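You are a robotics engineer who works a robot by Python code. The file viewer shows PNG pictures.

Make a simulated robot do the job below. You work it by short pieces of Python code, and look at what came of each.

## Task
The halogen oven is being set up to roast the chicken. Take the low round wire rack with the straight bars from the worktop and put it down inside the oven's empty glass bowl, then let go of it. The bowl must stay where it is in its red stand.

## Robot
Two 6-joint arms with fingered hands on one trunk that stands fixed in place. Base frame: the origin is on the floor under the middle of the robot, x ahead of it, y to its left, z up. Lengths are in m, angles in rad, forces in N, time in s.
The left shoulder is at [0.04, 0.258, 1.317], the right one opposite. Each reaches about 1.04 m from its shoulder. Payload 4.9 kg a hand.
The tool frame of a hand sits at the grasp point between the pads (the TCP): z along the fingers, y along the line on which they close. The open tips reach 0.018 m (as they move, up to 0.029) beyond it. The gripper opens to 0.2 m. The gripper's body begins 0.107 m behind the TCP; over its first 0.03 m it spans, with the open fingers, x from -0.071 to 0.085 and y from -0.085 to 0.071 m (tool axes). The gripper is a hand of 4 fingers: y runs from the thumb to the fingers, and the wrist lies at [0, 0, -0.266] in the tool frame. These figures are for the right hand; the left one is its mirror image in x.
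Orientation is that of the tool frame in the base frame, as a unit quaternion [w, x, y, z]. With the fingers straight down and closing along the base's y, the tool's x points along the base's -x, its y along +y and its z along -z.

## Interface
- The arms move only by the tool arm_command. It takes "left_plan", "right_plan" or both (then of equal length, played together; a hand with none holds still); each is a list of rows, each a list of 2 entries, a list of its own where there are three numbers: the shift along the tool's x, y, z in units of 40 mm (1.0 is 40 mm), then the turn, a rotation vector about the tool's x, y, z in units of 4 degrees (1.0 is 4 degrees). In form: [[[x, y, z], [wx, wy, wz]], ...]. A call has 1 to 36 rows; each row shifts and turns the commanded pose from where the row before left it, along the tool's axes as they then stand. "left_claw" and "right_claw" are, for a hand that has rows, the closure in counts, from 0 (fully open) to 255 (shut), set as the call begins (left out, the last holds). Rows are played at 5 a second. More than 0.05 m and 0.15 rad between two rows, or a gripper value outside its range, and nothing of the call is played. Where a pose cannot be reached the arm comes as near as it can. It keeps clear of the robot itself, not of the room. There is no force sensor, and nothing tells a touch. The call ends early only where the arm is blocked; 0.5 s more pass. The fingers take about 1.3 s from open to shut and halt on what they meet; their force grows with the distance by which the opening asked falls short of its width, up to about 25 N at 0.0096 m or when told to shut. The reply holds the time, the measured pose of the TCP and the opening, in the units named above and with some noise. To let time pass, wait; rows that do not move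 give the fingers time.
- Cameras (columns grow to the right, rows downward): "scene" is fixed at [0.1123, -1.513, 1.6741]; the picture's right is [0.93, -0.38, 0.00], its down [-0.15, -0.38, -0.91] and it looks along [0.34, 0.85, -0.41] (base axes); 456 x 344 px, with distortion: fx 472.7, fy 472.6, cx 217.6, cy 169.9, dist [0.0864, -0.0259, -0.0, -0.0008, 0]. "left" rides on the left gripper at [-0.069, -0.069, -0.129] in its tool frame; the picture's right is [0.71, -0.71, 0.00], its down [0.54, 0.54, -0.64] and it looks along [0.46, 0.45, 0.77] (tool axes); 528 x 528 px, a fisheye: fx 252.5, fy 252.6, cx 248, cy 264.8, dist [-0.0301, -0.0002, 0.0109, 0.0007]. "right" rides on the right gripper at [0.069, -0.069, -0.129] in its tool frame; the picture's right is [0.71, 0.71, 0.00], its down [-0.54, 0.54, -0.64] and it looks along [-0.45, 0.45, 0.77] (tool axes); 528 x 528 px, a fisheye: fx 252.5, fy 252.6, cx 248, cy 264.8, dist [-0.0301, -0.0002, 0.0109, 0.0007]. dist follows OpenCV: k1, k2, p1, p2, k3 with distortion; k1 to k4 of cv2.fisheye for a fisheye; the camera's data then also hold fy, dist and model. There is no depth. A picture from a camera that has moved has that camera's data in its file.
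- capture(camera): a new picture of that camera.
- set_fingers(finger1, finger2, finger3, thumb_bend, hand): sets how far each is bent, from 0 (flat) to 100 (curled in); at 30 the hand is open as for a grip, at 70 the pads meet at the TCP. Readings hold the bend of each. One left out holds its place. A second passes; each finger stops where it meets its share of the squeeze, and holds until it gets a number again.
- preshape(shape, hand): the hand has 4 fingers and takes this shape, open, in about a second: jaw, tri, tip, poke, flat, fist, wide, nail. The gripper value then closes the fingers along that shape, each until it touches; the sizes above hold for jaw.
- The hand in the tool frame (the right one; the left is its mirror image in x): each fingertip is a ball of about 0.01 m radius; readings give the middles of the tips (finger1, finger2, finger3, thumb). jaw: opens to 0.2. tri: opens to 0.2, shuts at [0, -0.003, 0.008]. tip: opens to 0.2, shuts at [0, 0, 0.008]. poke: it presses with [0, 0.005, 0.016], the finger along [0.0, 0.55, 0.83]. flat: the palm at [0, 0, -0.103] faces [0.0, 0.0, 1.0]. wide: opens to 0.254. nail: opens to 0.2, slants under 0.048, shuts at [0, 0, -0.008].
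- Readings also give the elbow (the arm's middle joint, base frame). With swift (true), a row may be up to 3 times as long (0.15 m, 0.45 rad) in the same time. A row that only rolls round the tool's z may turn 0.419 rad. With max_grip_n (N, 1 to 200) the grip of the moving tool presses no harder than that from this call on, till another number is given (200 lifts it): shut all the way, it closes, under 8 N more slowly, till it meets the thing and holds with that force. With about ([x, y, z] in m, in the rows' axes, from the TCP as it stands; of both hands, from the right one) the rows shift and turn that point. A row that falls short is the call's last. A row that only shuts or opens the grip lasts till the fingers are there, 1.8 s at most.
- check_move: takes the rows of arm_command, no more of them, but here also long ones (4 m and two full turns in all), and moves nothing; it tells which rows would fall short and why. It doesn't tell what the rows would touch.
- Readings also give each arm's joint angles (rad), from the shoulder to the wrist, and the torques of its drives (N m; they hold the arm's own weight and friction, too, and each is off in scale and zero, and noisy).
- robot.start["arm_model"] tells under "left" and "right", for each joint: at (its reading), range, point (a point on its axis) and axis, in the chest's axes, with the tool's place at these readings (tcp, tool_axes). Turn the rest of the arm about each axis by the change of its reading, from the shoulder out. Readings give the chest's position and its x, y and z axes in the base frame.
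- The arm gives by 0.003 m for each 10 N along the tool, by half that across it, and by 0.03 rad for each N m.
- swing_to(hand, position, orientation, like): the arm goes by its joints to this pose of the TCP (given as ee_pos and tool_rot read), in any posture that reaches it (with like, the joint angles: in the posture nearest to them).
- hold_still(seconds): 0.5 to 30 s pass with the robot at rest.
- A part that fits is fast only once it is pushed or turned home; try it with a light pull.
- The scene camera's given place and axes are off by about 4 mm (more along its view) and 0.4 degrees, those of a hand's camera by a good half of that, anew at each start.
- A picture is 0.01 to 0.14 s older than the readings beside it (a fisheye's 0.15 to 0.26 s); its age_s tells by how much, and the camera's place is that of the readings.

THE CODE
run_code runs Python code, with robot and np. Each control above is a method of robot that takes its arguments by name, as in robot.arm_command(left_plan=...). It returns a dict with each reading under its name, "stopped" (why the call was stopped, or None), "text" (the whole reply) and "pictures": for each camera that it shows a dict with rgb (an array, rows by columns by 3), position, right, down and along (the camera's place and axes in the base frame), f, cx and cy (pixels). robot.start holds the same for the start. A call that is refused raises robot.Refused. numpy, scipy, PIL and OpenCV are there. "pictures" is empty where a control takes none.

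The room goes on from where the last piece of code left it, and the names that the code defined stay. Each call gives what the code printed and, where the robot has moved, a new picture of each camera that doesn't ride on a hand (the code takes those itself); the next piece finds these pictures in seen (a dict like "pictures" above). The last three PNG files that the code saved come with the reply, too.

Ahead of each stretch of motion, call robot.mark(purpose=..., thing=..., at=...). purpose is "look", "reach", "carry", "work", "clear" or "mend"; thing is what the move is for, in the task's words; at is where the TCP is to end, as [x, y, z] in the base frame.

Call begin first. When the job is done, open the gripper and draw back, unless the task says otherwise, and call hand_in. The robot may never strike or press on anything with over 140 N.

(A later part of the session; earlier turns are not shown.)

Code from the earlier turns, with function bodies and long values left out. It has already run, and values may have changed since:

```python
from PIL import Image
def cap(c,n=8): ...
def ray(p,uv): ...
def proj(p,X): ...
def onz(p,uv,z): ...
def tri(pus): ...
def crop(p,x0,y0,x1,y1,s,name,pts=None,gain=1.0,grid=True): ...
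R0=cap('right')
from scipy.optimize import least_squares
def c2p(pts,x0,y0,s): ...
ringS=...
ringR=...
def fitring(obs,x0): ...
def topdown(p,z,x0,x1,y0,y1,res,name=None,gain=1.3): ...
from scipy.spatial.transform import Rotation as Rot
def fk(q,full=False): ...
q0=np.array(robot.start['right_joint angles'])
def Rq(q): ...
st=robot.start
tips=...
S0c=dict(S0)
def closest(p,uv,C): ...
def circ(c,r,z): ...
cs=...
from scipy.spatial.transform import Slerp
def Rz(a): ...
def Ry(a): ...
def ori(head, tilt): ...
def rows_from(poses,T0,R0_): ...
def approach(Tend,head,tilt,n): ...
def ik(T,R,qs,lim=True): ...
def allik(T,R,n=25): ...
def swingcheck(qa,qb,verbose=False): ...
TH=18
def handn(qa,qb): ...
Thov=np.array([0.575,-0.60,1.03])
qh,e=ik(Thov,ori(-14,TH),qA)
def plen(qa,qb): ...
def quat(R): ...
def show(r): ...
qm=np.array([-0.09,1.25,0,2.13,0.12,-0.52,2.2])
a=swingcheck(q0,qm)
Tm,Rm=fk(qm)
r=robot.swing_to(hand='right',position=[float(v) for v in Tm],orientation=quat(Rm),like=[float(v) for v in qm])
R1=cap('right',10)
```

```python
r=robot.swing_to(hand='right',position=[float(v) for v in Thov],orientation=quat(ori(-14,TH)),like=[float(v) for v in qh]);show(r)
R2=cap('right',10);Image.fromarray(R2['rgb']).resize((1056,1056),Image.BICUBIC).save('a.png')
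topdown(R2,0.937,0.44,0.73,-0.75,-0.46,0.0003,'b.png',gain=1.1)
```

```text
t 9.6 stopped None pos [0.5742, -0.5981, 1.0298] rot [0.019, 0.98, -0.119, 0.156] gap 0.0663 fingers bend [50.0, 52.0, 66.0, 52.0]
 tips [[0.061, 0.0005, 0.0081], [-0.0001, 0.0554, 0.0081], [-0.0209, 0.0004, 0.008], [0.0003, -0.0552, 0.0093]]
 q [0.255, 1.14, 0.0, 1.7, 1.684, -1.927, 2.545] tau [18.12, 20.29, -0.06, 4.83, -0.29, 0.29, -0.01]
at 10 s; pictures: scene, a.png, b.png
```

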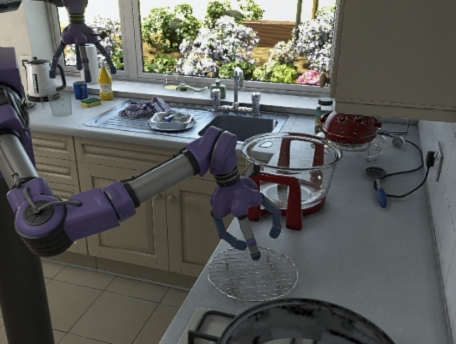

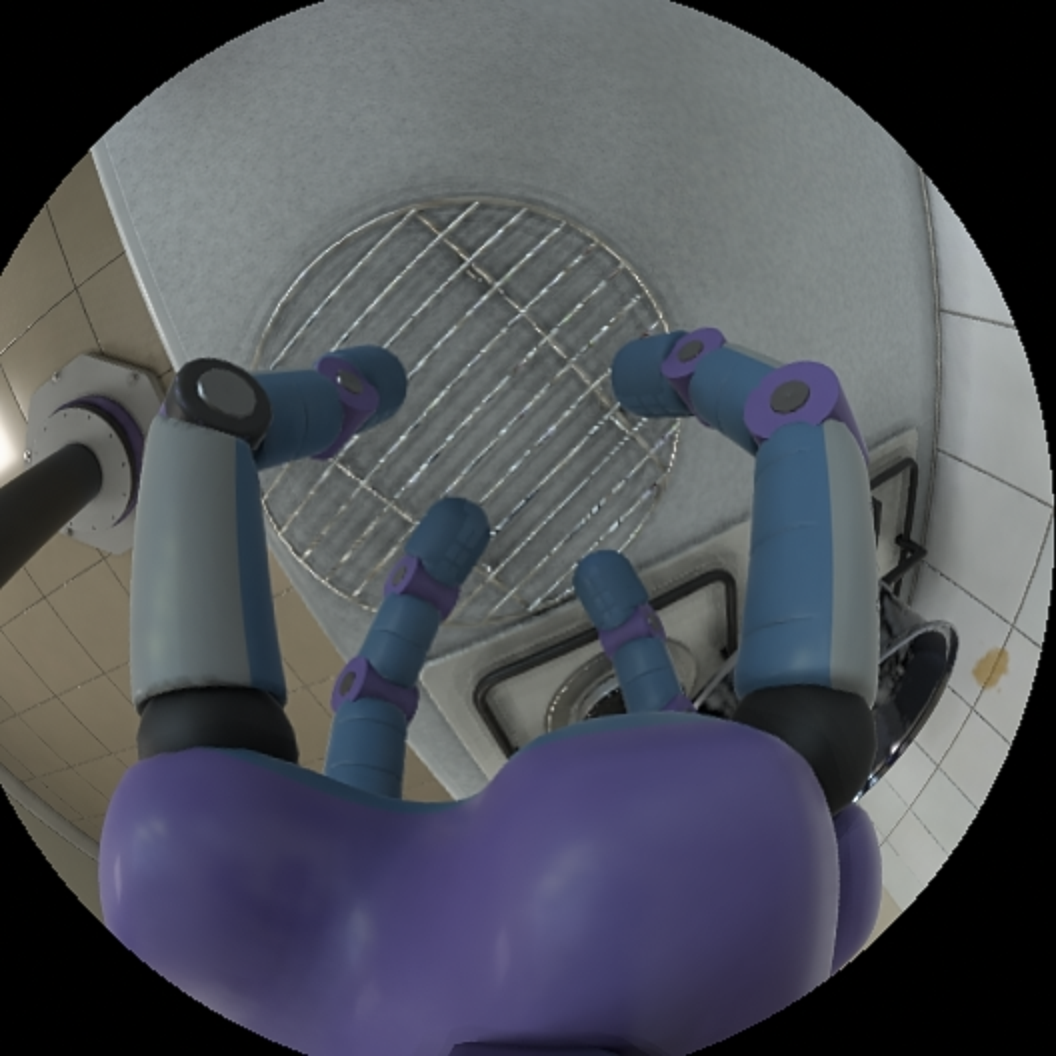

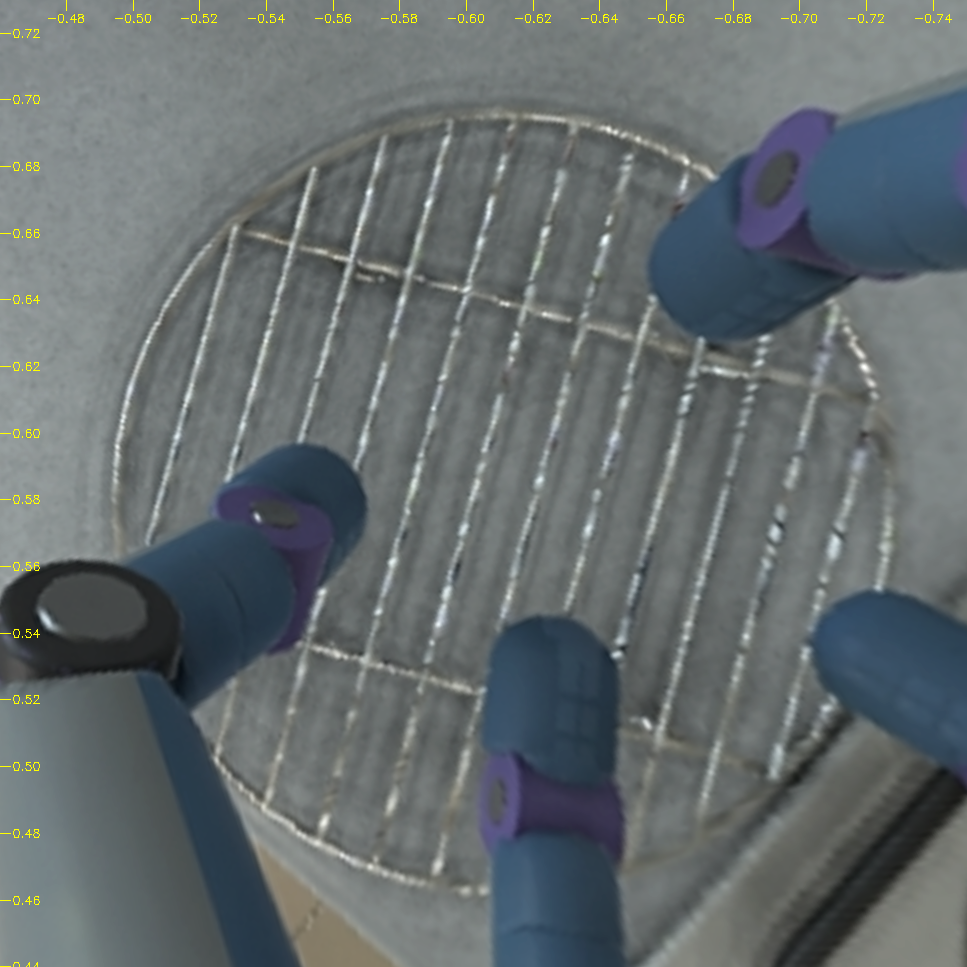

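```python
def td2w(pts,z=0.937): return np.array([[0.73-y*0.0003,-0.46-x*0.0003,z] for x,y in pts])
ring2=proj(R2,td2w([(115,480),(124,410),(160,315),(200,258),(250,212),(320,163),(390,133),(460,119),(530,116),(600,127),(660,149),(705,171),(842,322),(872,390),(888,480),(886,550),(220,762),(265,808),(320,842),(375,867),(430,885),(475,891),(700,833),(760,798)]))
ring1=c2p([(20,265),(90,213),(180,172),(260,152),(330,146),(400,156),(470,182),(525,215)],0,325,8)
def ringres(p,uv,x):
    X=onz(p,uv,x[2]);return np.hypot(X[:,0]-x[0],X[:,1]-x[1])-x[3]
for z in [0.925,0.93,0.935,0.94,0.945]:
    for nm,p,uv in [('S',S0c,ringS),('R0',R0,ringR),('R2',R2,ring2)]:
        s=least_squares(lambda x:ringres(p,uv,[x[0],x[1],z,x[2]]),[.5,-.6,.1]);print(z,nm,s.x.round(4),np.std(s.fun).round(4),end=' | ')
    print()
from scipy.ndimage import map_coordinates
def barprof(p,z,c,ang,a0,a1):
    d=np.array([np.cos(np.radians(ang)),np.sin(np.radians(ang))]);l=np.array([-d[1],d[0]])
    b=np.arange(-0.125,0.125,0.00025);a=np.arange(a0,a1,0.001)
    X=c+a[:,None,None]*d+b[None,:,None]*l
    uv=proj(p,np.concatenate([X,np.full(X.shape[:2]+(1,),z)],2).reshape(-1,3))
    g=map_coordinates(p['rgb'].astype(float).mean(2),[uv[:,1],uv[:,0]],order=3).reshape(X.shape[:2])
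    return b,g.mean(0)
from scipy.signal import find_peaks
c=np.array([0.579,-0.611])
best=max((np.std(np.diff(barprof(R2,0.937,c,a,0.005,0.045)[1])),a) for a in np.arange(-16,-10,0.25));print(best)
b,g=barprof(R2,0.937,c,best[1],0.005,0.04);pk,_=find_peaks(g,prominence=12);print(b[pk].round(4),np.diff(b[pk]).round(4))
crop(R2,190,90,330,230,8,'a.png',gain=1.2)
```

```text
0.925 S [ 0.5879 -0.5935  0.1175] 0.0009 | 0.925 R0 [ 0.5935 -0.6092  0.1189] 0.0009 | 0.925 R2 [ 0.5773 -0.6143  0.122 ] 0.0006 | 
0.93 S [ 0.5848 -0.5996  0.1167] 0.0009 | 0.93 R0 [ 0.5909 -0.6084  0.1176] 0.0009 | 0.93 R2 [ 0.5781 -0.6128  0.1196] 0.0006 | 
0.935 S [ 0.5816 -0.6058  0.1159] 0.0009 | 0.935 R0 [ 0.5884 -0.6075  0.1164] 0.0008 | 0.935 R2 [ 0.5789 -0.6113  0.1171] 0.0006 | 
0.94 S [ 0.5784 -0.6119  0.1151] 0.0009 | 0.94 R0 [ 0.5858 -0.6067  0.1152] 0.0008 | 0.94 R2 [ 0.5797 -0.6097  0.1147] 0.0006 | 
0.945 S [ 0.5752 -0.618   0.1143] 0.0009 | 0.945 R0 [ 0.5833 -0.6058  0.1139] 0.0008 | 0.945 R2 [ 0.5805 -0.6082  0.1123] 0.0006 | 
(np.float64(3.7281781657315003), np.float64(-15.5))
[-0.1142 -0.099  -0.0807 -0.063  -0.0535 -0.0447 -0.0355 -0.0265 -0.017
 -0.0085  0.0013  0.0095  0.0185  0.0278  0.0368  0.0458  0.0515  0.0638
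  0.0693  0.0818  0.0933  0.0998  0.1165] [0.0153 0.0183 0.0178 0.0095 0.0088 0.0093 0.009  0.0095 0.0085 0.0098
 0.0083 0.009  0.0093 0.009  0.009  0.0058 0.0123 0.0055 0.0125 0.0115
 0.0065 0.0168]
at 10 s; pictures: a.png
```

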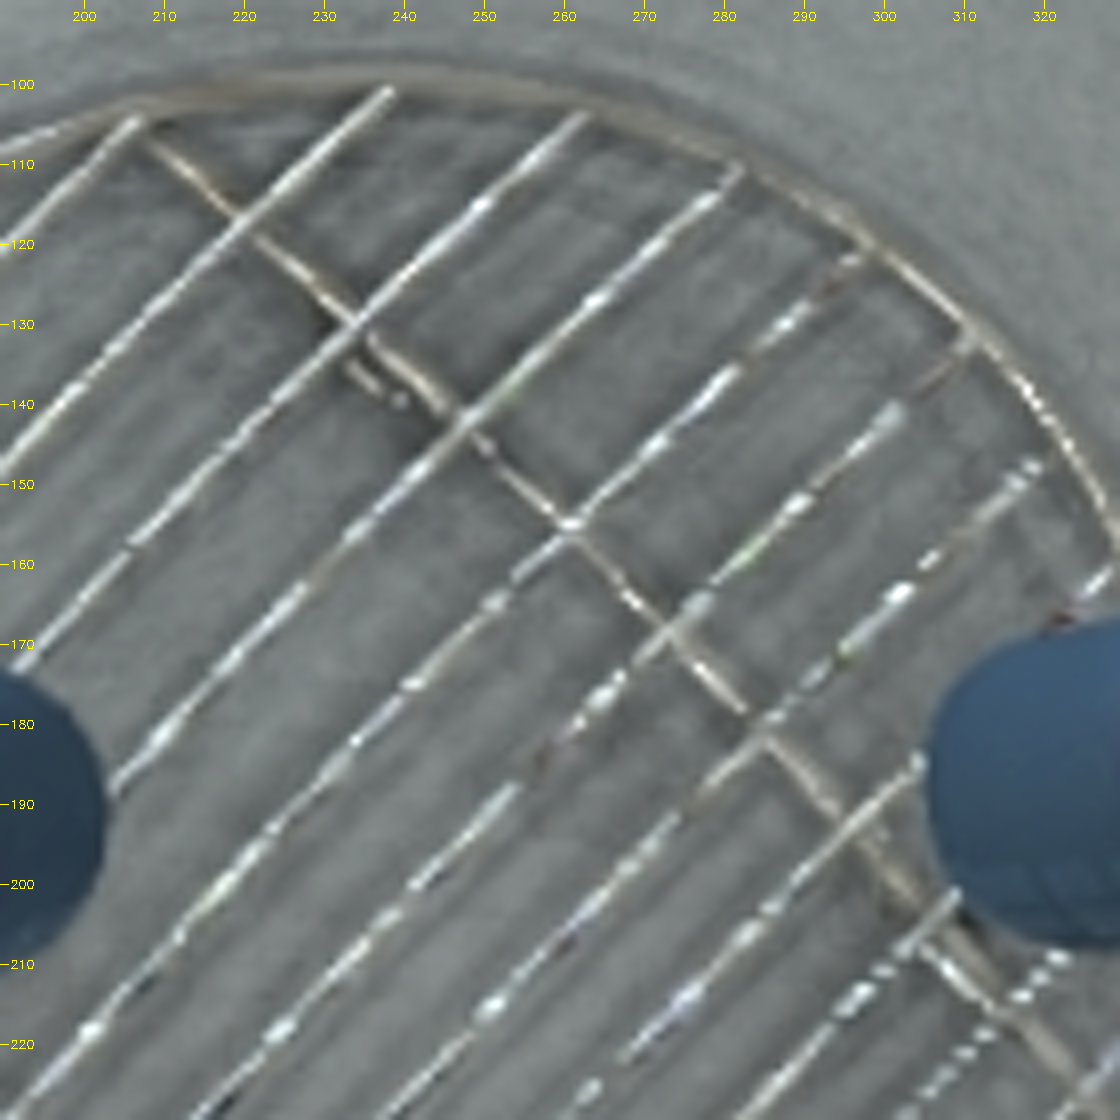

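```python
c=np.array([0.5795,-0.610])
for a0,a1 in [(-0.05,-0.03),(-0.02,0.0),(0.02,0.04),(0.065,0.08)]:
    b,g=barprof(R2,0.938,c,-14.7,a0,a1);pk,_=find_peaks(g,prominence=25);print(a0,b[pk].round(4))
r=robot.set_fingers(finger3=85,hand='right');show(r)
HD=-14.7
dv=np.array([np.cos(np.radians(HD)),np.sin(np.radians(HD)),0]);lv=np.array([-dv[1],dv[0],0])
Rg=ori(HD,TH)
Pp=np.array([c[0],c[1],0.9445])-0.006*dv
Tg=Pp-0.0085*Rg[:,2];print(Tg)
cmdT,cmdR=np.array(r['right_ee_pos']),Rq(r['right_tool_rot'])
def line(T1,R1,n,T0=None,R0_=None,ease=True):
    T0=cmdT if T0 is None else T0;R0_=cmdR if R0_ is None else R0_
    sl=Slerp([0,1],Rot.from_matrix([R0_,R1]));out=[]
    for i in range(1,n+1):
        s=i/n
        if ease: s=0.5*s+0.5*(3*s*s-2*s**3)
        out.append((T0+(np.array(T1)-T0)*s,sl(min(s,1)).as_matrix()))
    return out
def go(poses,**kw):
    global cmdT,cmdR
    r=robot.arm_command(right_plan=rows_from(poses,cmdT,cmdR),**kw)
    cmdT,cmdR=poses[-1];show(r)
    print(' err',(np.array(r['right_ee_pos'])-cmdT).round(4),np.degrees(Rot.from_matrix(Rq(r['right_tool_rot'])@cmdR.T).as_rotvec()).round(2))
    return r
r=go(line(Tg+[0,0,0.018],Rg,5))
R3=cap('right',10);Image.fromarray(R3['rgb']).resize((1056,1056),Image.BICUBIC).save('a.png')
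topdown(R3,0.938,0.44,0.73,-0.75,-0.46,0.0003,'b.png',gain=1.1)
```

```text
-0.05 [-0.0992 -0.081  -0.0632  0.009   0.0273  0.045 ]
-0.02 [-0.099  -0.0807 -0.0635 -0.0447 -0.0272 -0.009   0.009   0.0268  0.081
  0.0988  0.1155]
0.02 [-0.1    -0.082  -0.0637 -0.0457 -0.0275 -0.0095  0.0085  0.0265  0.0443
  0.0625  0.0803  0.0983]
0.065 [-0.082  -0.01    0.008   0.026   0.0438  0.0618  0.0798]
t 10.8 stopped None pos [0.5742, -0.5982, 1.0297] rot [0.02, 0.98, -0.119, 0.156] gap 0.0663 fingers bend [50.0, 52.0, 83.0, 52.0]
 tips [[0.061, 0.0005, 0.0081], [-0.0001, 0.0554, 0.0081], [0.0148, 0.0003, -0.0161], [0.0003, -0.0552, 0.0093]]
 q [0.257, 1.138, 0.0, 1.7, 1.684, -1.93, 2.545] tau [17.89, 20.24, -0.08, 5.08, -0.15, 0.34, -0.02]
[ 0.57115573 -0.60781092  0.95258398]
t 12.3 stopped None pos [0.5719, -0.6097, 0.9711] rot [0.021, 0.979, -0.129, 0.156] gap 0.0662 fingers bend [50.0, 52.0, 85.0, 52.0]
 tips [[0.061, 0.0005, 0.0081], [-0.0001, 0.0554, 0.0081], [0.0171, 0.0002, -0.021], [0.0003, -0.0552, 0.0093]]
 q [0.161, 1.108, 0.0, 1.667, 1.573, -1.784, 2.468] tau [17.4, 20.72, 0.08, 5.81, -0.06, 0.35, -0.05]
 err [ 0.0007 -0.0019  0.0005] [-0.08 -0.1  -0.32]
at 12 s; pictures: scene, a.png, b.png
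```

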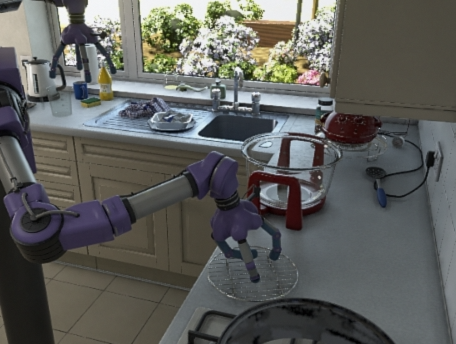

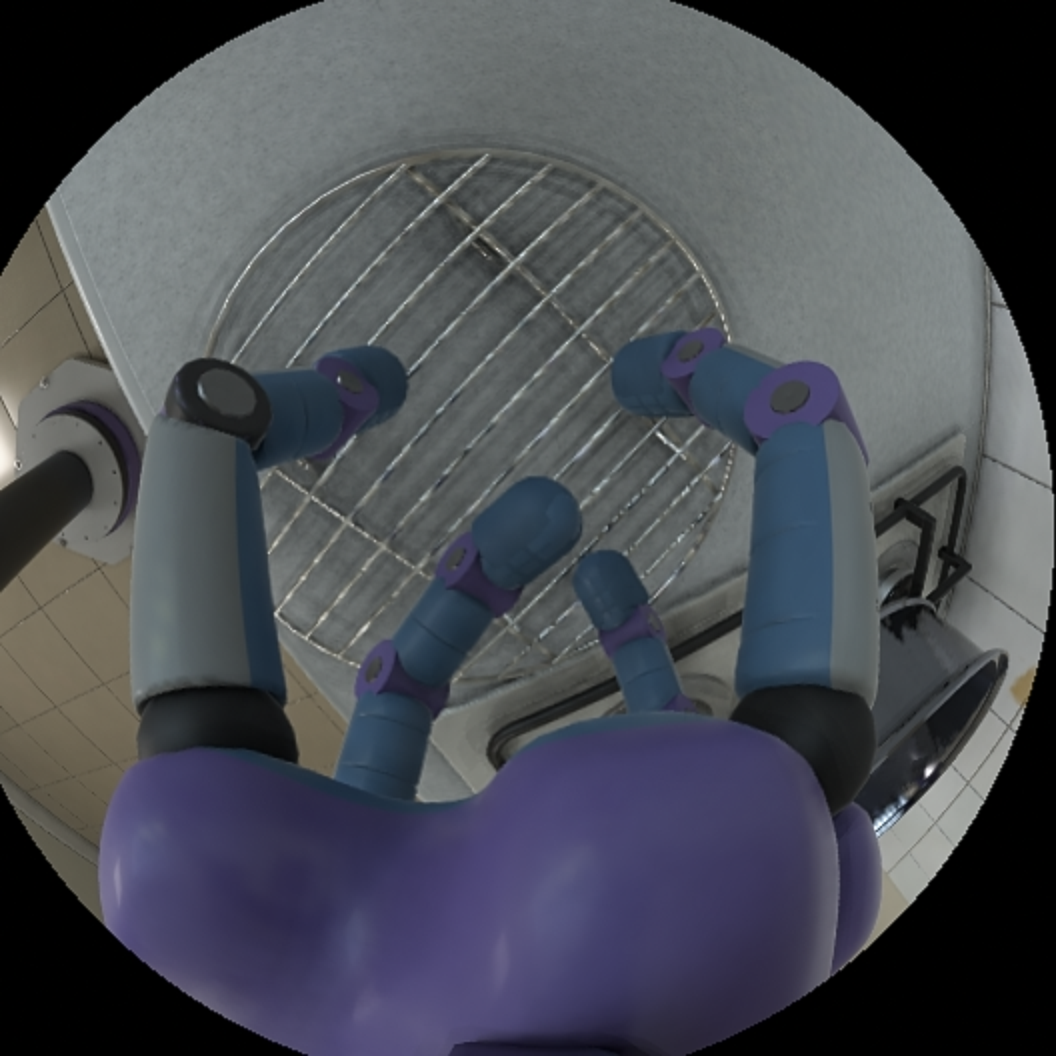

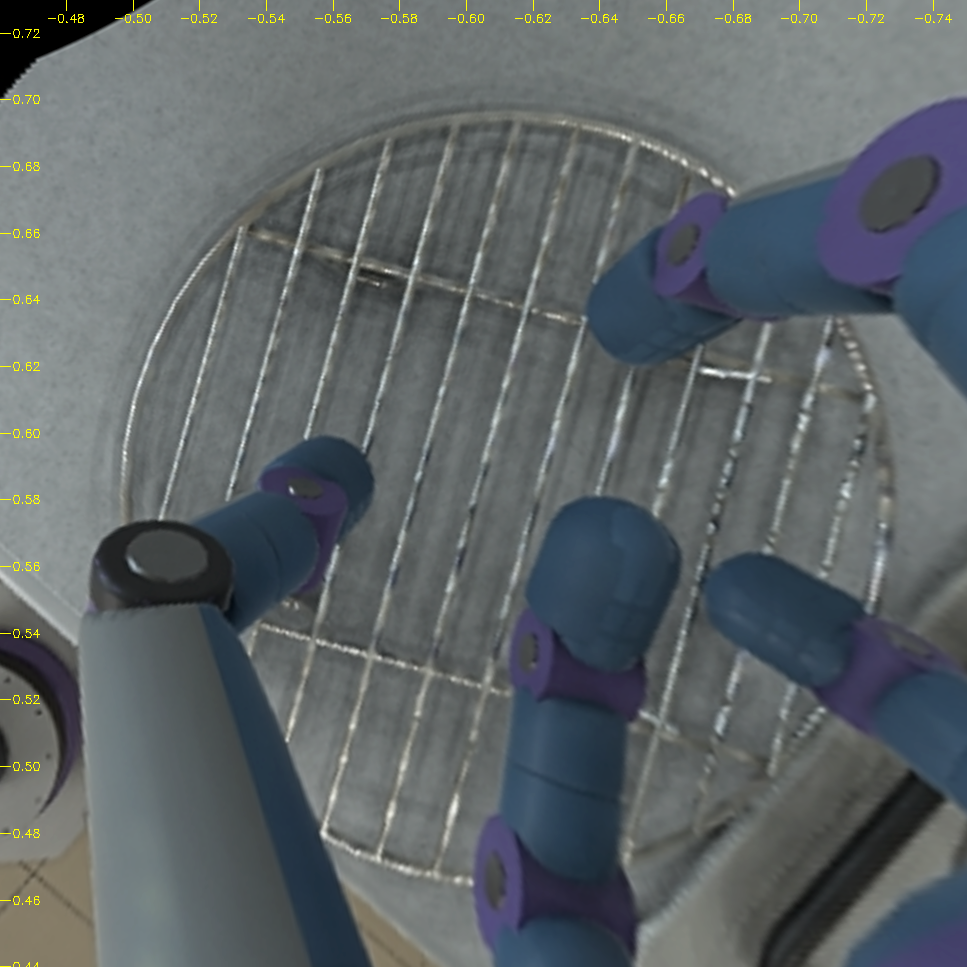

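```python
def barfit(p,z,a0=0.022,a1=0.042):
    b,g=barprof(p,z,c,-15.2,a0,a1);pk,_=find_peaks(g,prominence=18);bb=b[pk]
    k=np.round((bb-0.009)/0.018);ok=(np.abs(bb-0.009-k*0.018)<0.0045)&(np.abs(bb)<0.103)
    A=np.polyfit(k[ok]+0.5,bb[ok],1);return A.round(5),int(ok.sum()),np.std(bb[ok]-np.polyval(A,k[ok]+.5)).round(5)
for z in [0.932,0.934,0.936,0.938,0.94]:
    print(z,barfit(R2,z),barfit(R3,z,0.005,0.025))
r=robot.capture(camera='right');Tm_,Rm_=np.array(r['right_ee_pos']),Rq(r['right_tool_rot'])
tips=Tm_+np.array(r['right_fingertips'])@Rm_.T
for t in tips: print(((t[:2]-c)@dv[:2]).round(4),((t[:2]-c)@lv[:2]).round(4),t[2].round(4))
crop(R3,150,150,340,320,6,'a.png',pts=[((255,0,0),proj(R3,tips))],gain=1.3)
```

```text
0.932 (array([ 0.01846, -0.00246]), 10, np.float64(0.0001)) (array([ 0.01837, -0.00327]), 10, np.float64(0.00016))
0.934 (array([ 0.01832, -0.00185]), 12, np.float64(0.00014)) (array([ 0.01821, -0.00258]), 12, np.float64(0.00021))
0.936 (array([ 0.01817, -0.00112]), 12, np.float64(0.00011)) (array([ 0.01802, -0.00179]), 12, np.float64(0.00022))
0.938 (array([ 0.01803, -0.00048]), 12, np.float64(0.00013)) (array([ 0.01781, -0.00104]), 12, np.float64(0.00024))
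0.94 (array([0.01786, 0.00019]), 12, np.float64(0.00012)) (array([ 0.01761, -0.00023]), 12, np.float64(0.00022))
Traceback (most recent call last):
  File "code19", line 8, in <module>
    r=robot.capture(camera='right');Tm_,Rm_=np.array(r['right_ee_pos']),Rq(r['right_tool_rot'])
                                                     ~^^^^^^^^^^^^^^^^
KeyError: 'right_ee_pos'
at 12 s; pictures: none, as the robot has not moved
```

```python
last=dict(pos=np.array([0.5719,-0.6097,0.9711]),R=Rq([0.021,0.979,-0.129,0.156]),tips=np.array([[0.061,0.0005,0.0081],[-0.0001,0.0554,0.0081],[0.0171,0.0002,-0.021],[0.0003,-0.0552,0.0093]]))
tips=last['pos']+last['tips']@last['R'].T
for t in tips: print(((t[:2]-c)@dv[:2]).round(4),((t[:2]-c)@lv[:2]).round(4),t[2].round(4))
def ballpts(p,X,rad=0.01):
    v=X-p['position'];v/=np.linalg.norm(v);e1=np.cross(v,[0,0,1.]);e1/=np.linalg.norm(e1);e2=np.cross(v,e1)
    t=np.linspace(0,2*np.pi,30);return proj(p,X+rad*(np.cos(t)[:,None]*e1+np.sin(t)[:,None]*e2))
crop(R3,150,150,340,320,6,'a.png',pts=[((255,0,0),ballpts(R3,t)) for t in tips],gain=1.3)
S3=cap('scene',10);S3['cx']-=1.2
crop(S3,200,215,310,305,10,'b.png',pts=[((255,0,0),ballpts(S3,t)[::2]) for t in tips],gain=1.5)
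```

```text
0.0531 -0.0025 0.9824
-0.0053 -0.0571 0.9634
0.0023 -0.0019 0.9964
-0.0039 0.0535 0.9623
at 12 s; pictures: a.png, b.png
```

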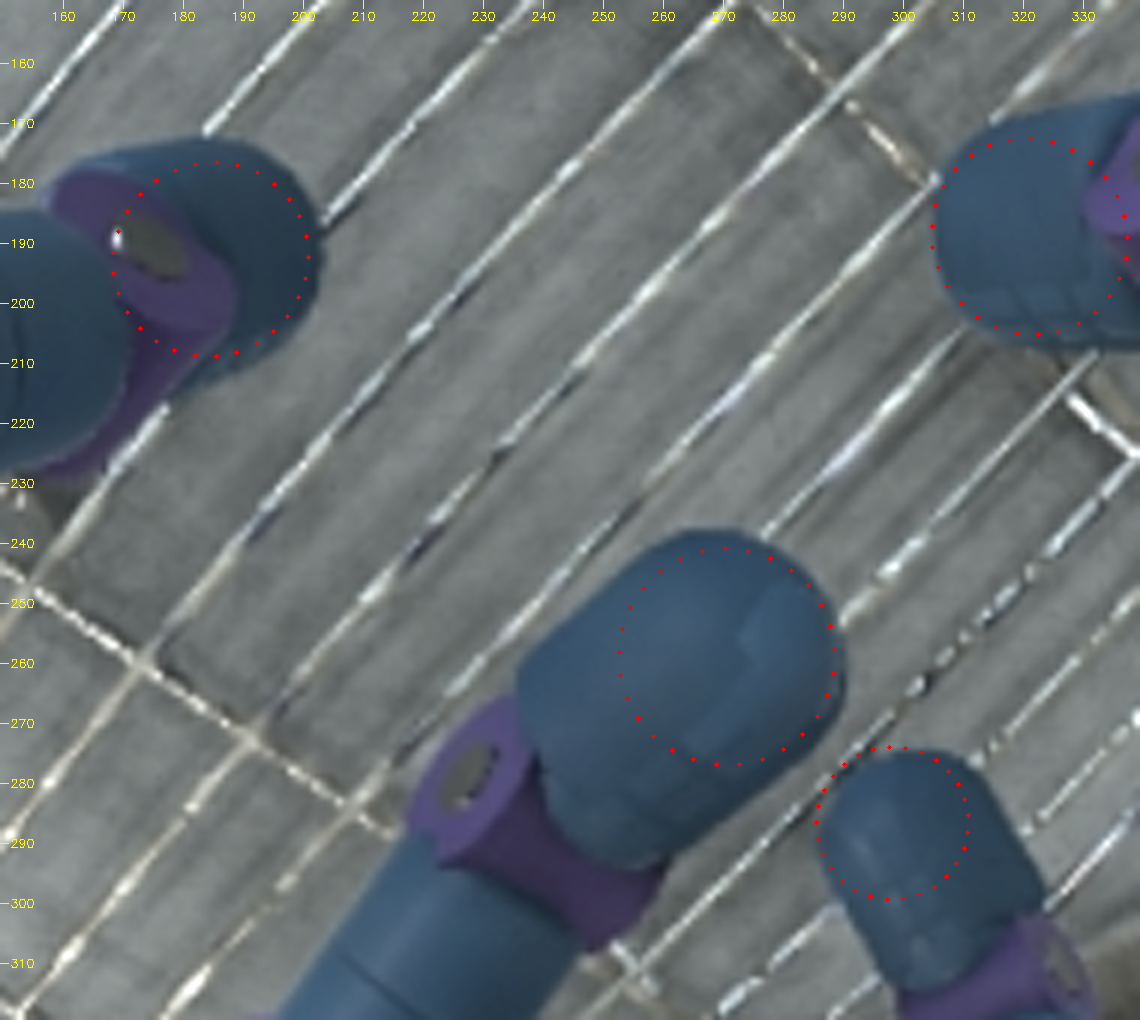

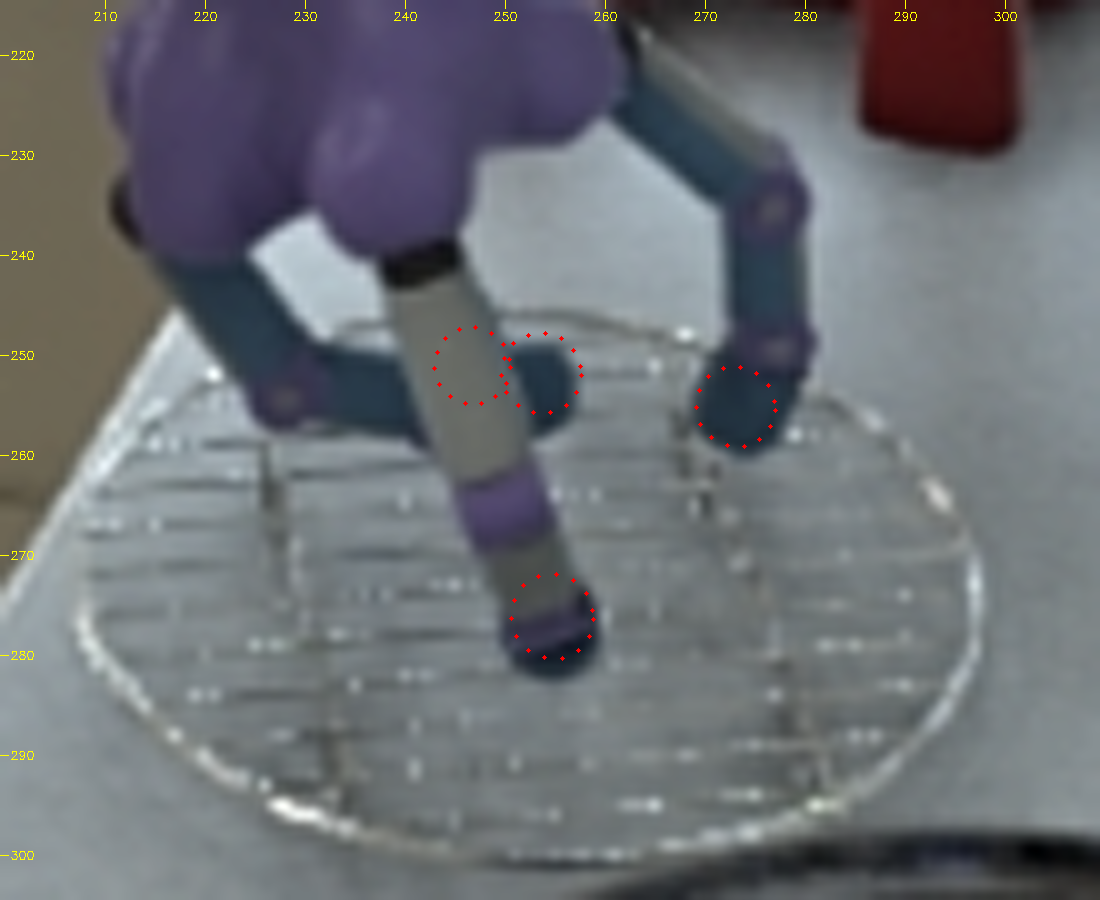

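```python
def tipinfo(r):
    T,R=np.array(r['right_ee_pos']),Rq(r['right_tool_rot']);tp=T+np.array(r['right_fingertips'])@R.T
    for n,t in zip(['f1','f2','f3','th'],tp): print('  ',n,((t[:2]-c)@dv[:2]).round(4),((t[:2]-c)@lv[:2]).round(4),t[2].round(4))
    return tp
r=go(line(cmdT+np.array([0,0,-0.022])+0.0006*lv,Rg,6));tips=tipinfo(r)
R4=cap('right',8)
crop(R4,120,120,360,340,5,'a.png',pts=[((255,0,0),ballpts(R4,t)) for t in tips],gain=1.3)
print(barfit(R4,0.937,0.012,0.03))
```

```text
t 14.0 stopped None pos [0.5716, -0.6075, 0.9509] rot [0.022, 0.979, -0.129, 0.155] gap 0.0652 fingers bend [50.0, 53.0, 85.0, 52.0]
 tips [[0.061, 0.0005, 0.0081], [0.0005, 0.0526, 0.0081], [0.0171, 0.0002, -0.021], [0.0003, -0.0538, 0.0086]]
 q [0.145, 1.075, 0.0, 1.655, 1.524, -1.752, 2.443] tau [13.7, 18.59, -0.24, 4.16, -0.51, -0.4, 0.01]
 err [ 0.0003 -0.0003  0.0023] [-0.18  0.03 -0.34]
   f1 0.0522 -0.0004 0.9621
   f2 -0.0056 -0.0522 0.9435
   f3 0.0015 0.0002 0.9762
   th -0.005 0.0542 0.9426
(array([ 0.01823, -0.00208]), 13, np.float64(0.00141))
at 14 s; pictures: scene, a.png
```

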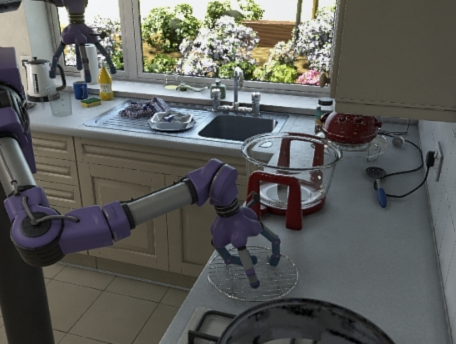

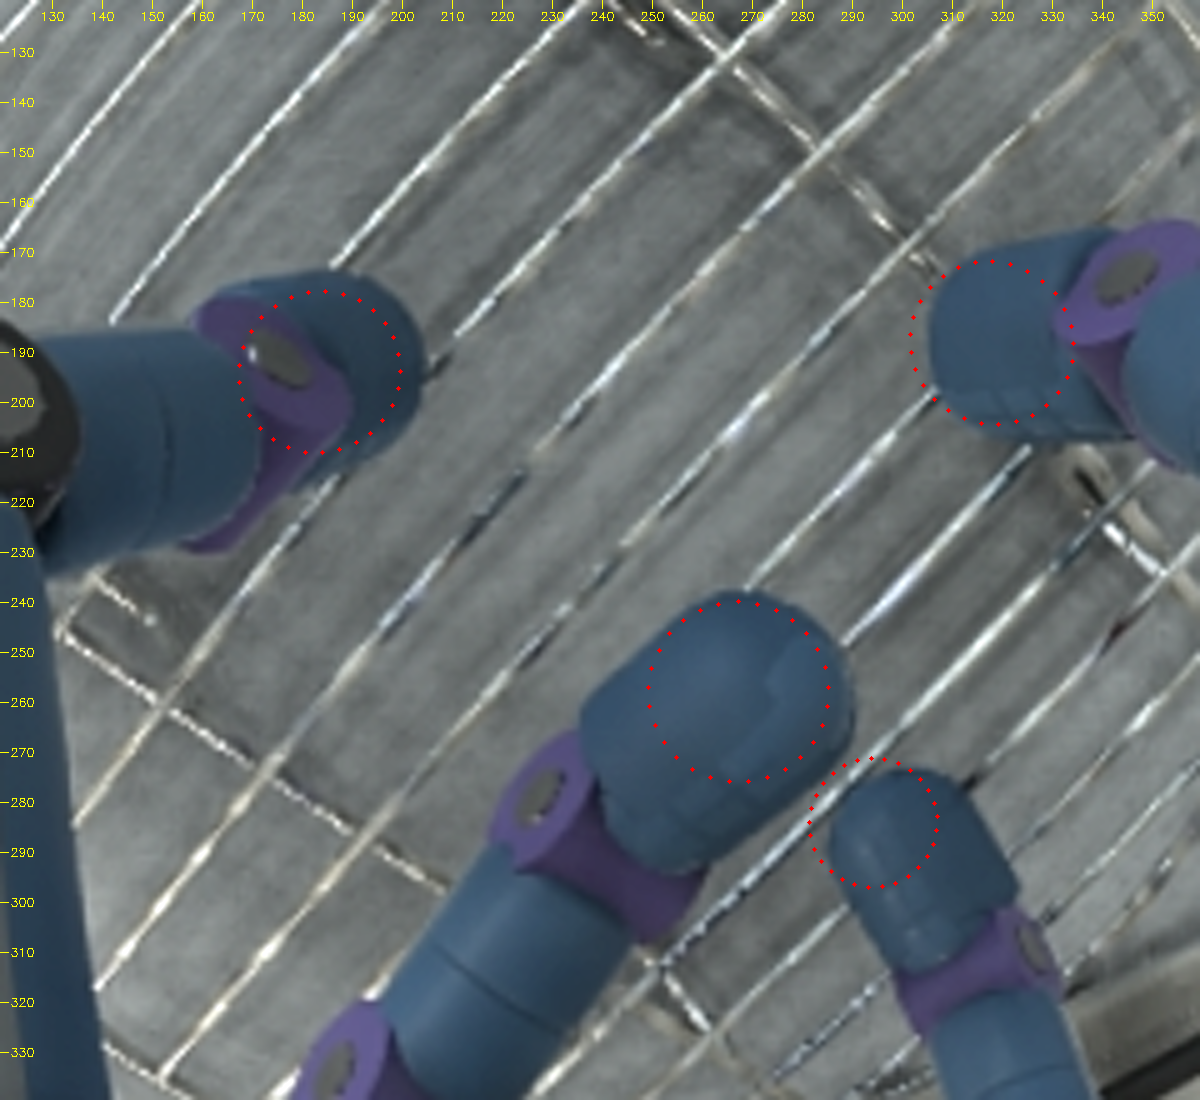

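```python
r=robot.set_fingers(finger2=62,thumb_bend=62,hand='right');show(r);tips=tipinfo(r)
R5=cap('right',6)
crop(R5,120,120,360,340,5,'a.png',pts=[((255,0,0),ballpts(R5,t)) for t in tips],gain=1.3)
print(barfit(R5,0.937,0.012,0.03))
```

```text
t 14.9 stopped None pos [0.572, -0.6071, 0.953] rot [0.02, 0.979, -0.125, 0.157] gap 0.0636 fingers bend [50.0, 52.0, 85.0, 57.0]
 tips [[0.061, 0.0005, 0.0081], [0.0001, 0.0539, 0.0114], [0.0171, 0.0002, -0.021], [0.0003, -0.0507, 0.0122]]
 q [0.143, 1.082, 0.0, 1.656, 1.532, -1.747, 2.44] tau [12.23, 18.0, 0.1, 3.31, -0.42, -0.14, 0.05]
   f1 0.0525 0.0006 0.9644
   f2 -0.0042 -0.053 0.9422
   f3 0.0017 0.0007 0.9783
   th -0.004 0.0516 0.9415
(array([ 0.01792, -0.00223]), 12, np.float64(9e-05))
at 15 s; pictures: scene, a.png
```

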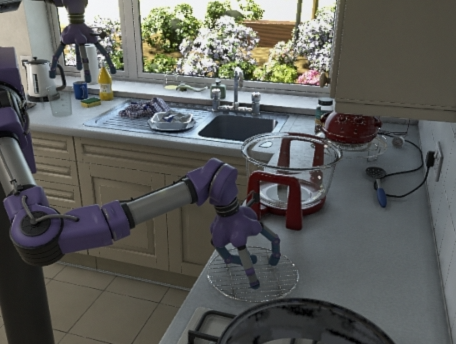

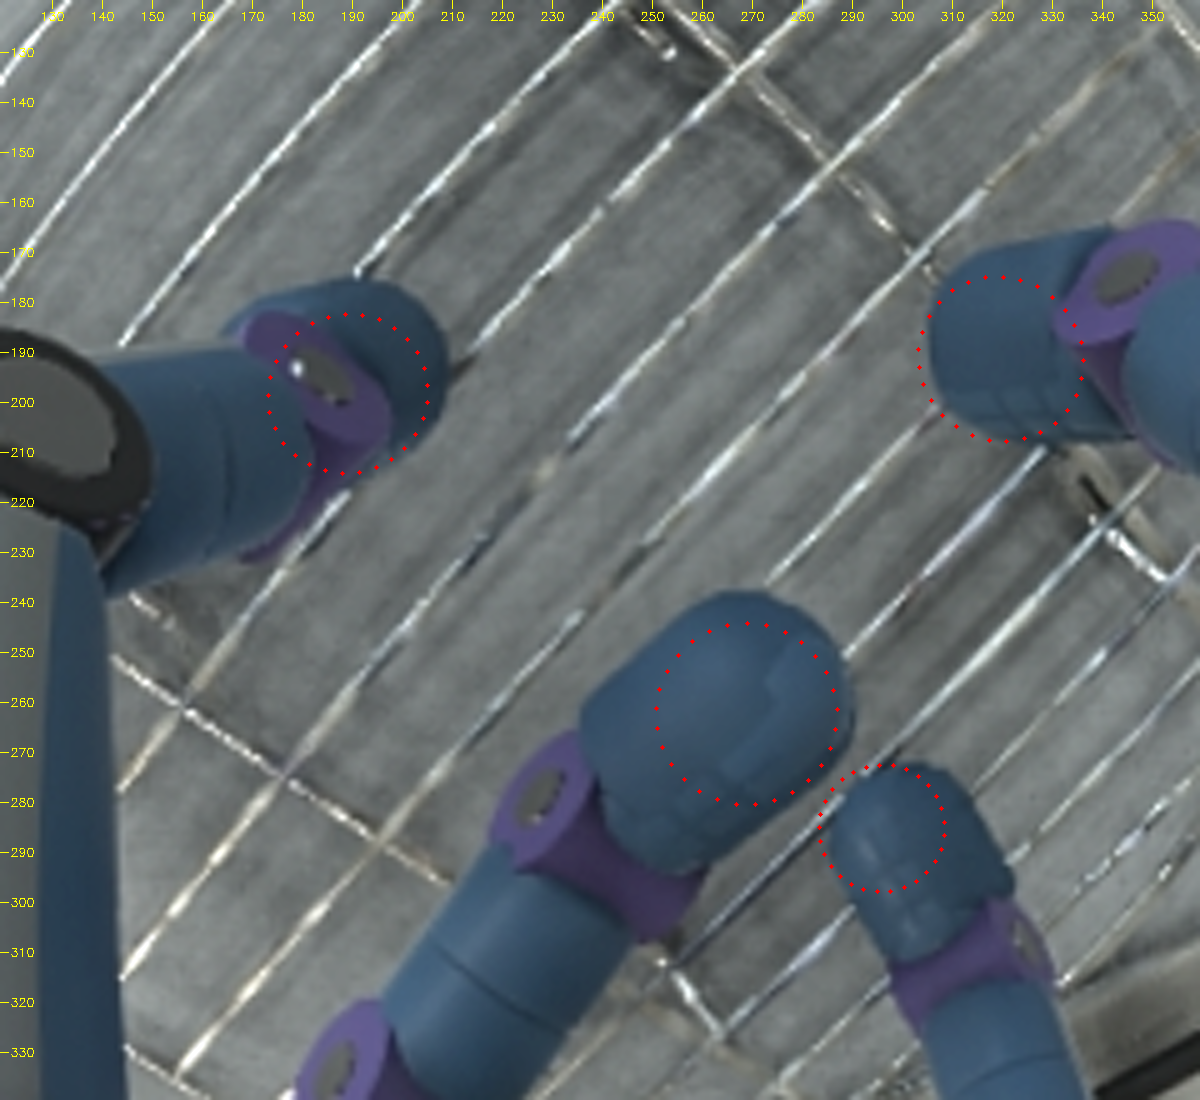

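```python
robot.mark(purpose='carry',thing='low round wire rack',at=[0.878,-0.254,0.99])
r=go(line(cmdT+np.array([0,0,0.025]),Rg,7));tips=tipinfo(r)
R6=cap('right',4)
Image.fromarray(R6['rgb']).resize((1056,1056),Image.BICUBIC).save('a.png')
S6=cap('scene',6);S6['cx']-=1.2
crop(S6,200,215,310,305,10,'b.png',pts=[((255,0,0),proj(S6,circ(c,0.115,0.938))[::2])],gain=1.5)
```

```text
t 16.6 stopped None pos [0.5713, -0.6095, 0.9753] rot [0.021, 0.979, -0.128, 0.155] gap 0.0587 fingers bend [50.0, 55.0, 85.0, 60.0]
 tips [[0.061, 0.0005, 0.0081], [-0.0024, 0.0457, 0.011], [0.0171, 0.0002, -0.021], [0.0004, -0.0432, 0.0121]]
 q [0.162, 1.115, 0.0, 1.669, 1.58, -1.787, 2.471] tau [17.93, 20.41, -0.03, 5.62, -0.16, 0.24, -0.02]
 err [-0.     -0.0023  0.0017] [-0.08  0.02 -0.21]
   f1 0.0525 -0.0023 0.9865
   f2 -0.0071 -0.0473 0.9642
   f3 0.0017 -0.0018 1.0006
   th -0.0038 0.0416 0.9639
at 17 s; pictures: scene, a.png, b.png
```

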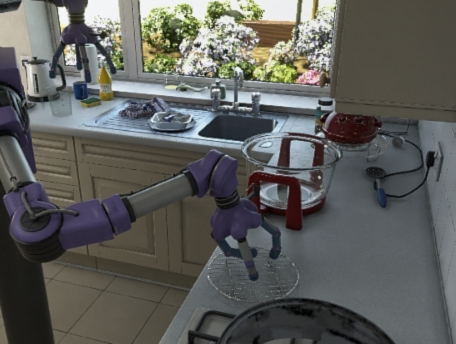

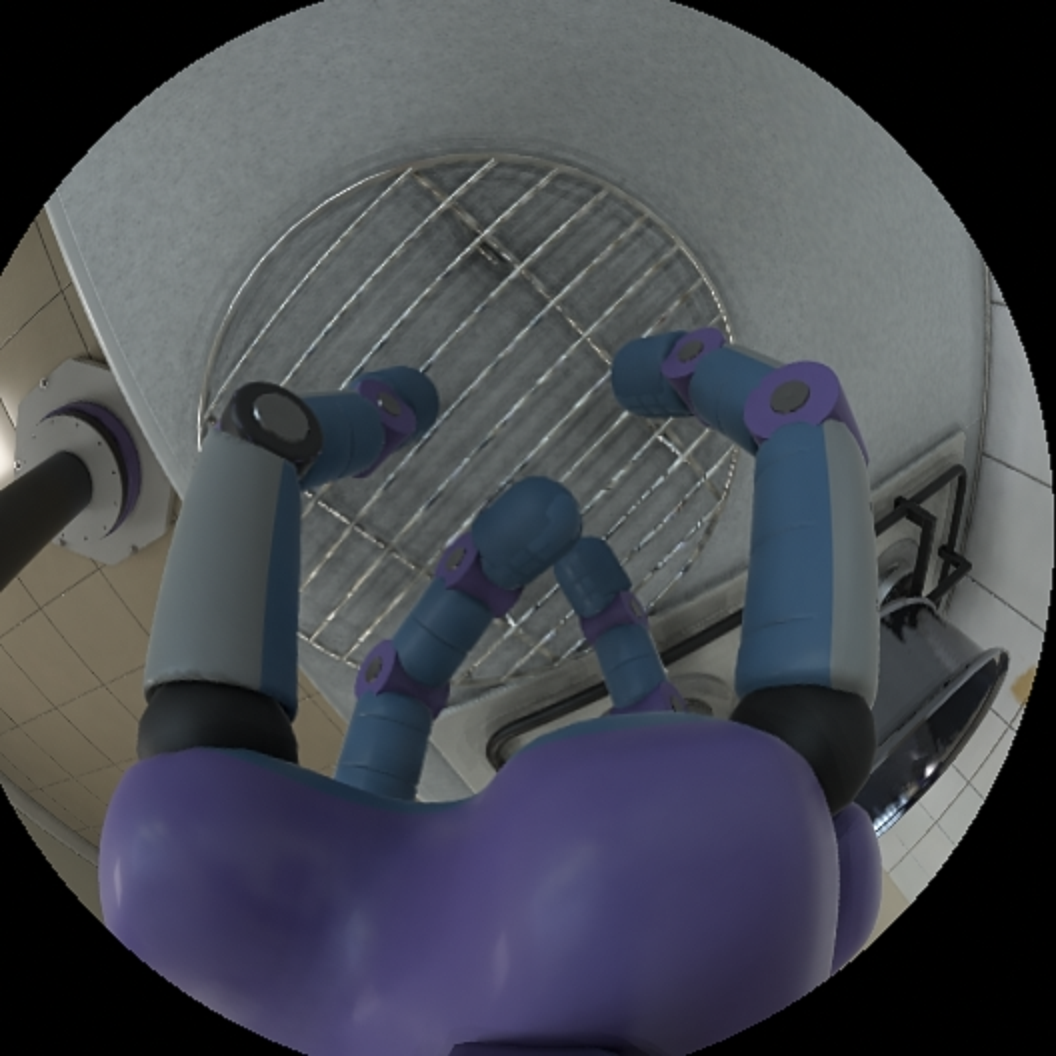

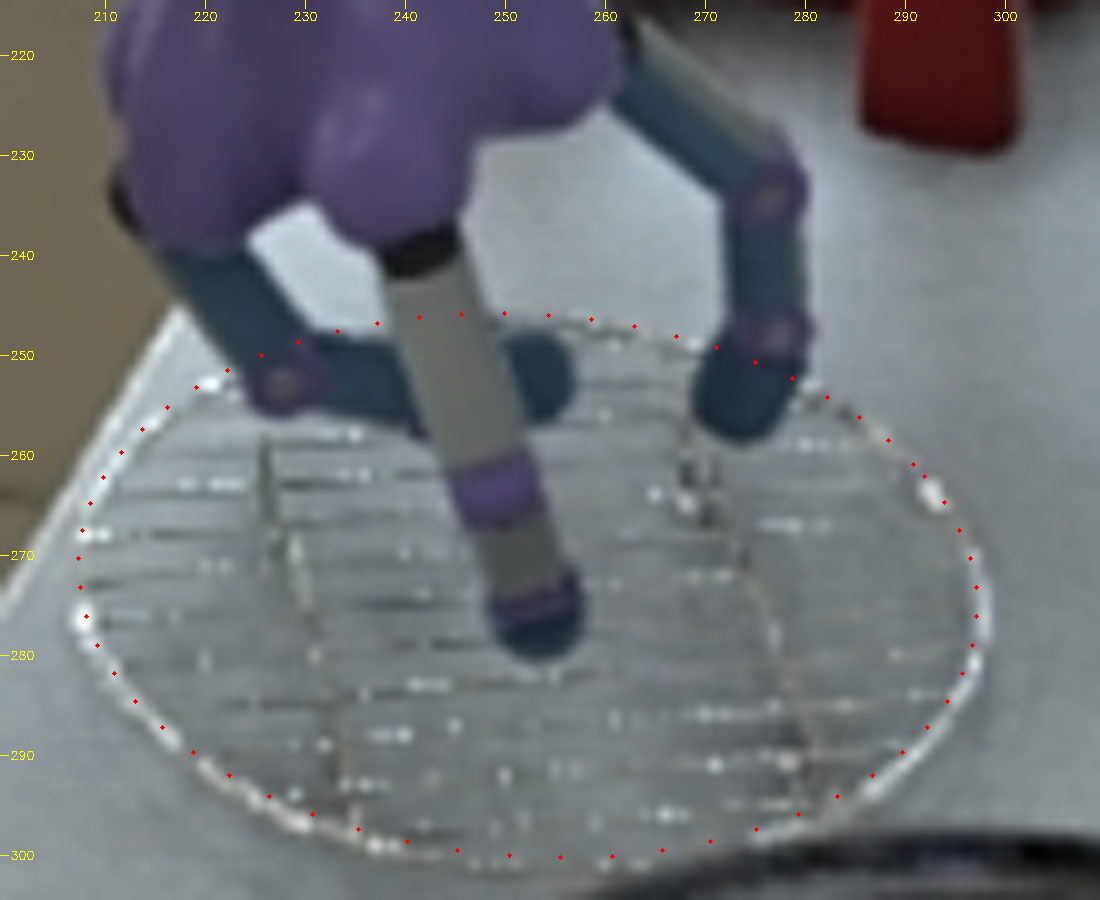

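```python
def on_toolplane(p,uv,T,R,axis,val):
    d=R.T@ray(p,uv)[0];o=R.T@(p['position']-T);t=(val-o[axis])/d[axis];return (o+t*d).round(4)
T,R=last['pos'],last['R']
for nm,xy,yv in [('f1 mid',(772,210),.01),('f1 dist',(780,348),.01),('f1 tip',(738,410),0),('f3 mid',(288,398),.01),('f3 tip',(540,388),0),('f3 base',(135,195),0),('f1 base',(615,45),0)]:
    print(nm,on_toolplane(S3,c2p([xy],200,215,10)[0],T,R,1,yv))
T,R=np.array(st['right_ee_pos']),Rq(st['right_tool_rot'])
for nm,xy,yv in [('f1 mid',(209,615),-.01),('f1 dist',(171,757),-.01),('f1 tip',(168,828),0),('f3 mid',(917,651),-.01),('f3 dist',(968,795),-.01),('f3 tip',(992,868),0),('f3 base',(785,430),0)]:
    print('open',nm,on_toolplane(S0c,c2p([xy],120,50,9)[0],T,R,1,yv))
S6=cap('scene',20);S6['cx']-=1.2
crop(S6,195,195,300,290,11,'b.png',gain=2.0)
R6=cap('right',12)
crop(R6,160,160,340,320,6,'a.png',gain=1.8)
```

```text
f1 mid [ 0.0846  0.01   -0.0516]
f1 dist [ 0.0758  0.01   -0.0116]
f1 tip [0.0613 0.     0.0095]
f3 mid [-0.0445  0.01   -0.0461]
f3 tip [ 0.0155  0.     -0.0168]
f3 base [-0.0624  0.     -0.1103]
f1 base [ 0.061   0.     -0.1055]
open f1 mid [ 0.0935 -0.01   -0.0554]
open f1 dist [ 0.1065 -0.01   -0.0157]
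open f1 tip [0.112  0.     0.0083]
open f3 mid [-0.0921 -0.01   -0.0543]
open f3 dist [-0.1055 -0.01   -0.0159]
open f3 tip [-0.1109  0.      0.0079]
open f3 base [-0.0569  0.     -0.1079]
at 17 s; pictures: b.png, a.png
```

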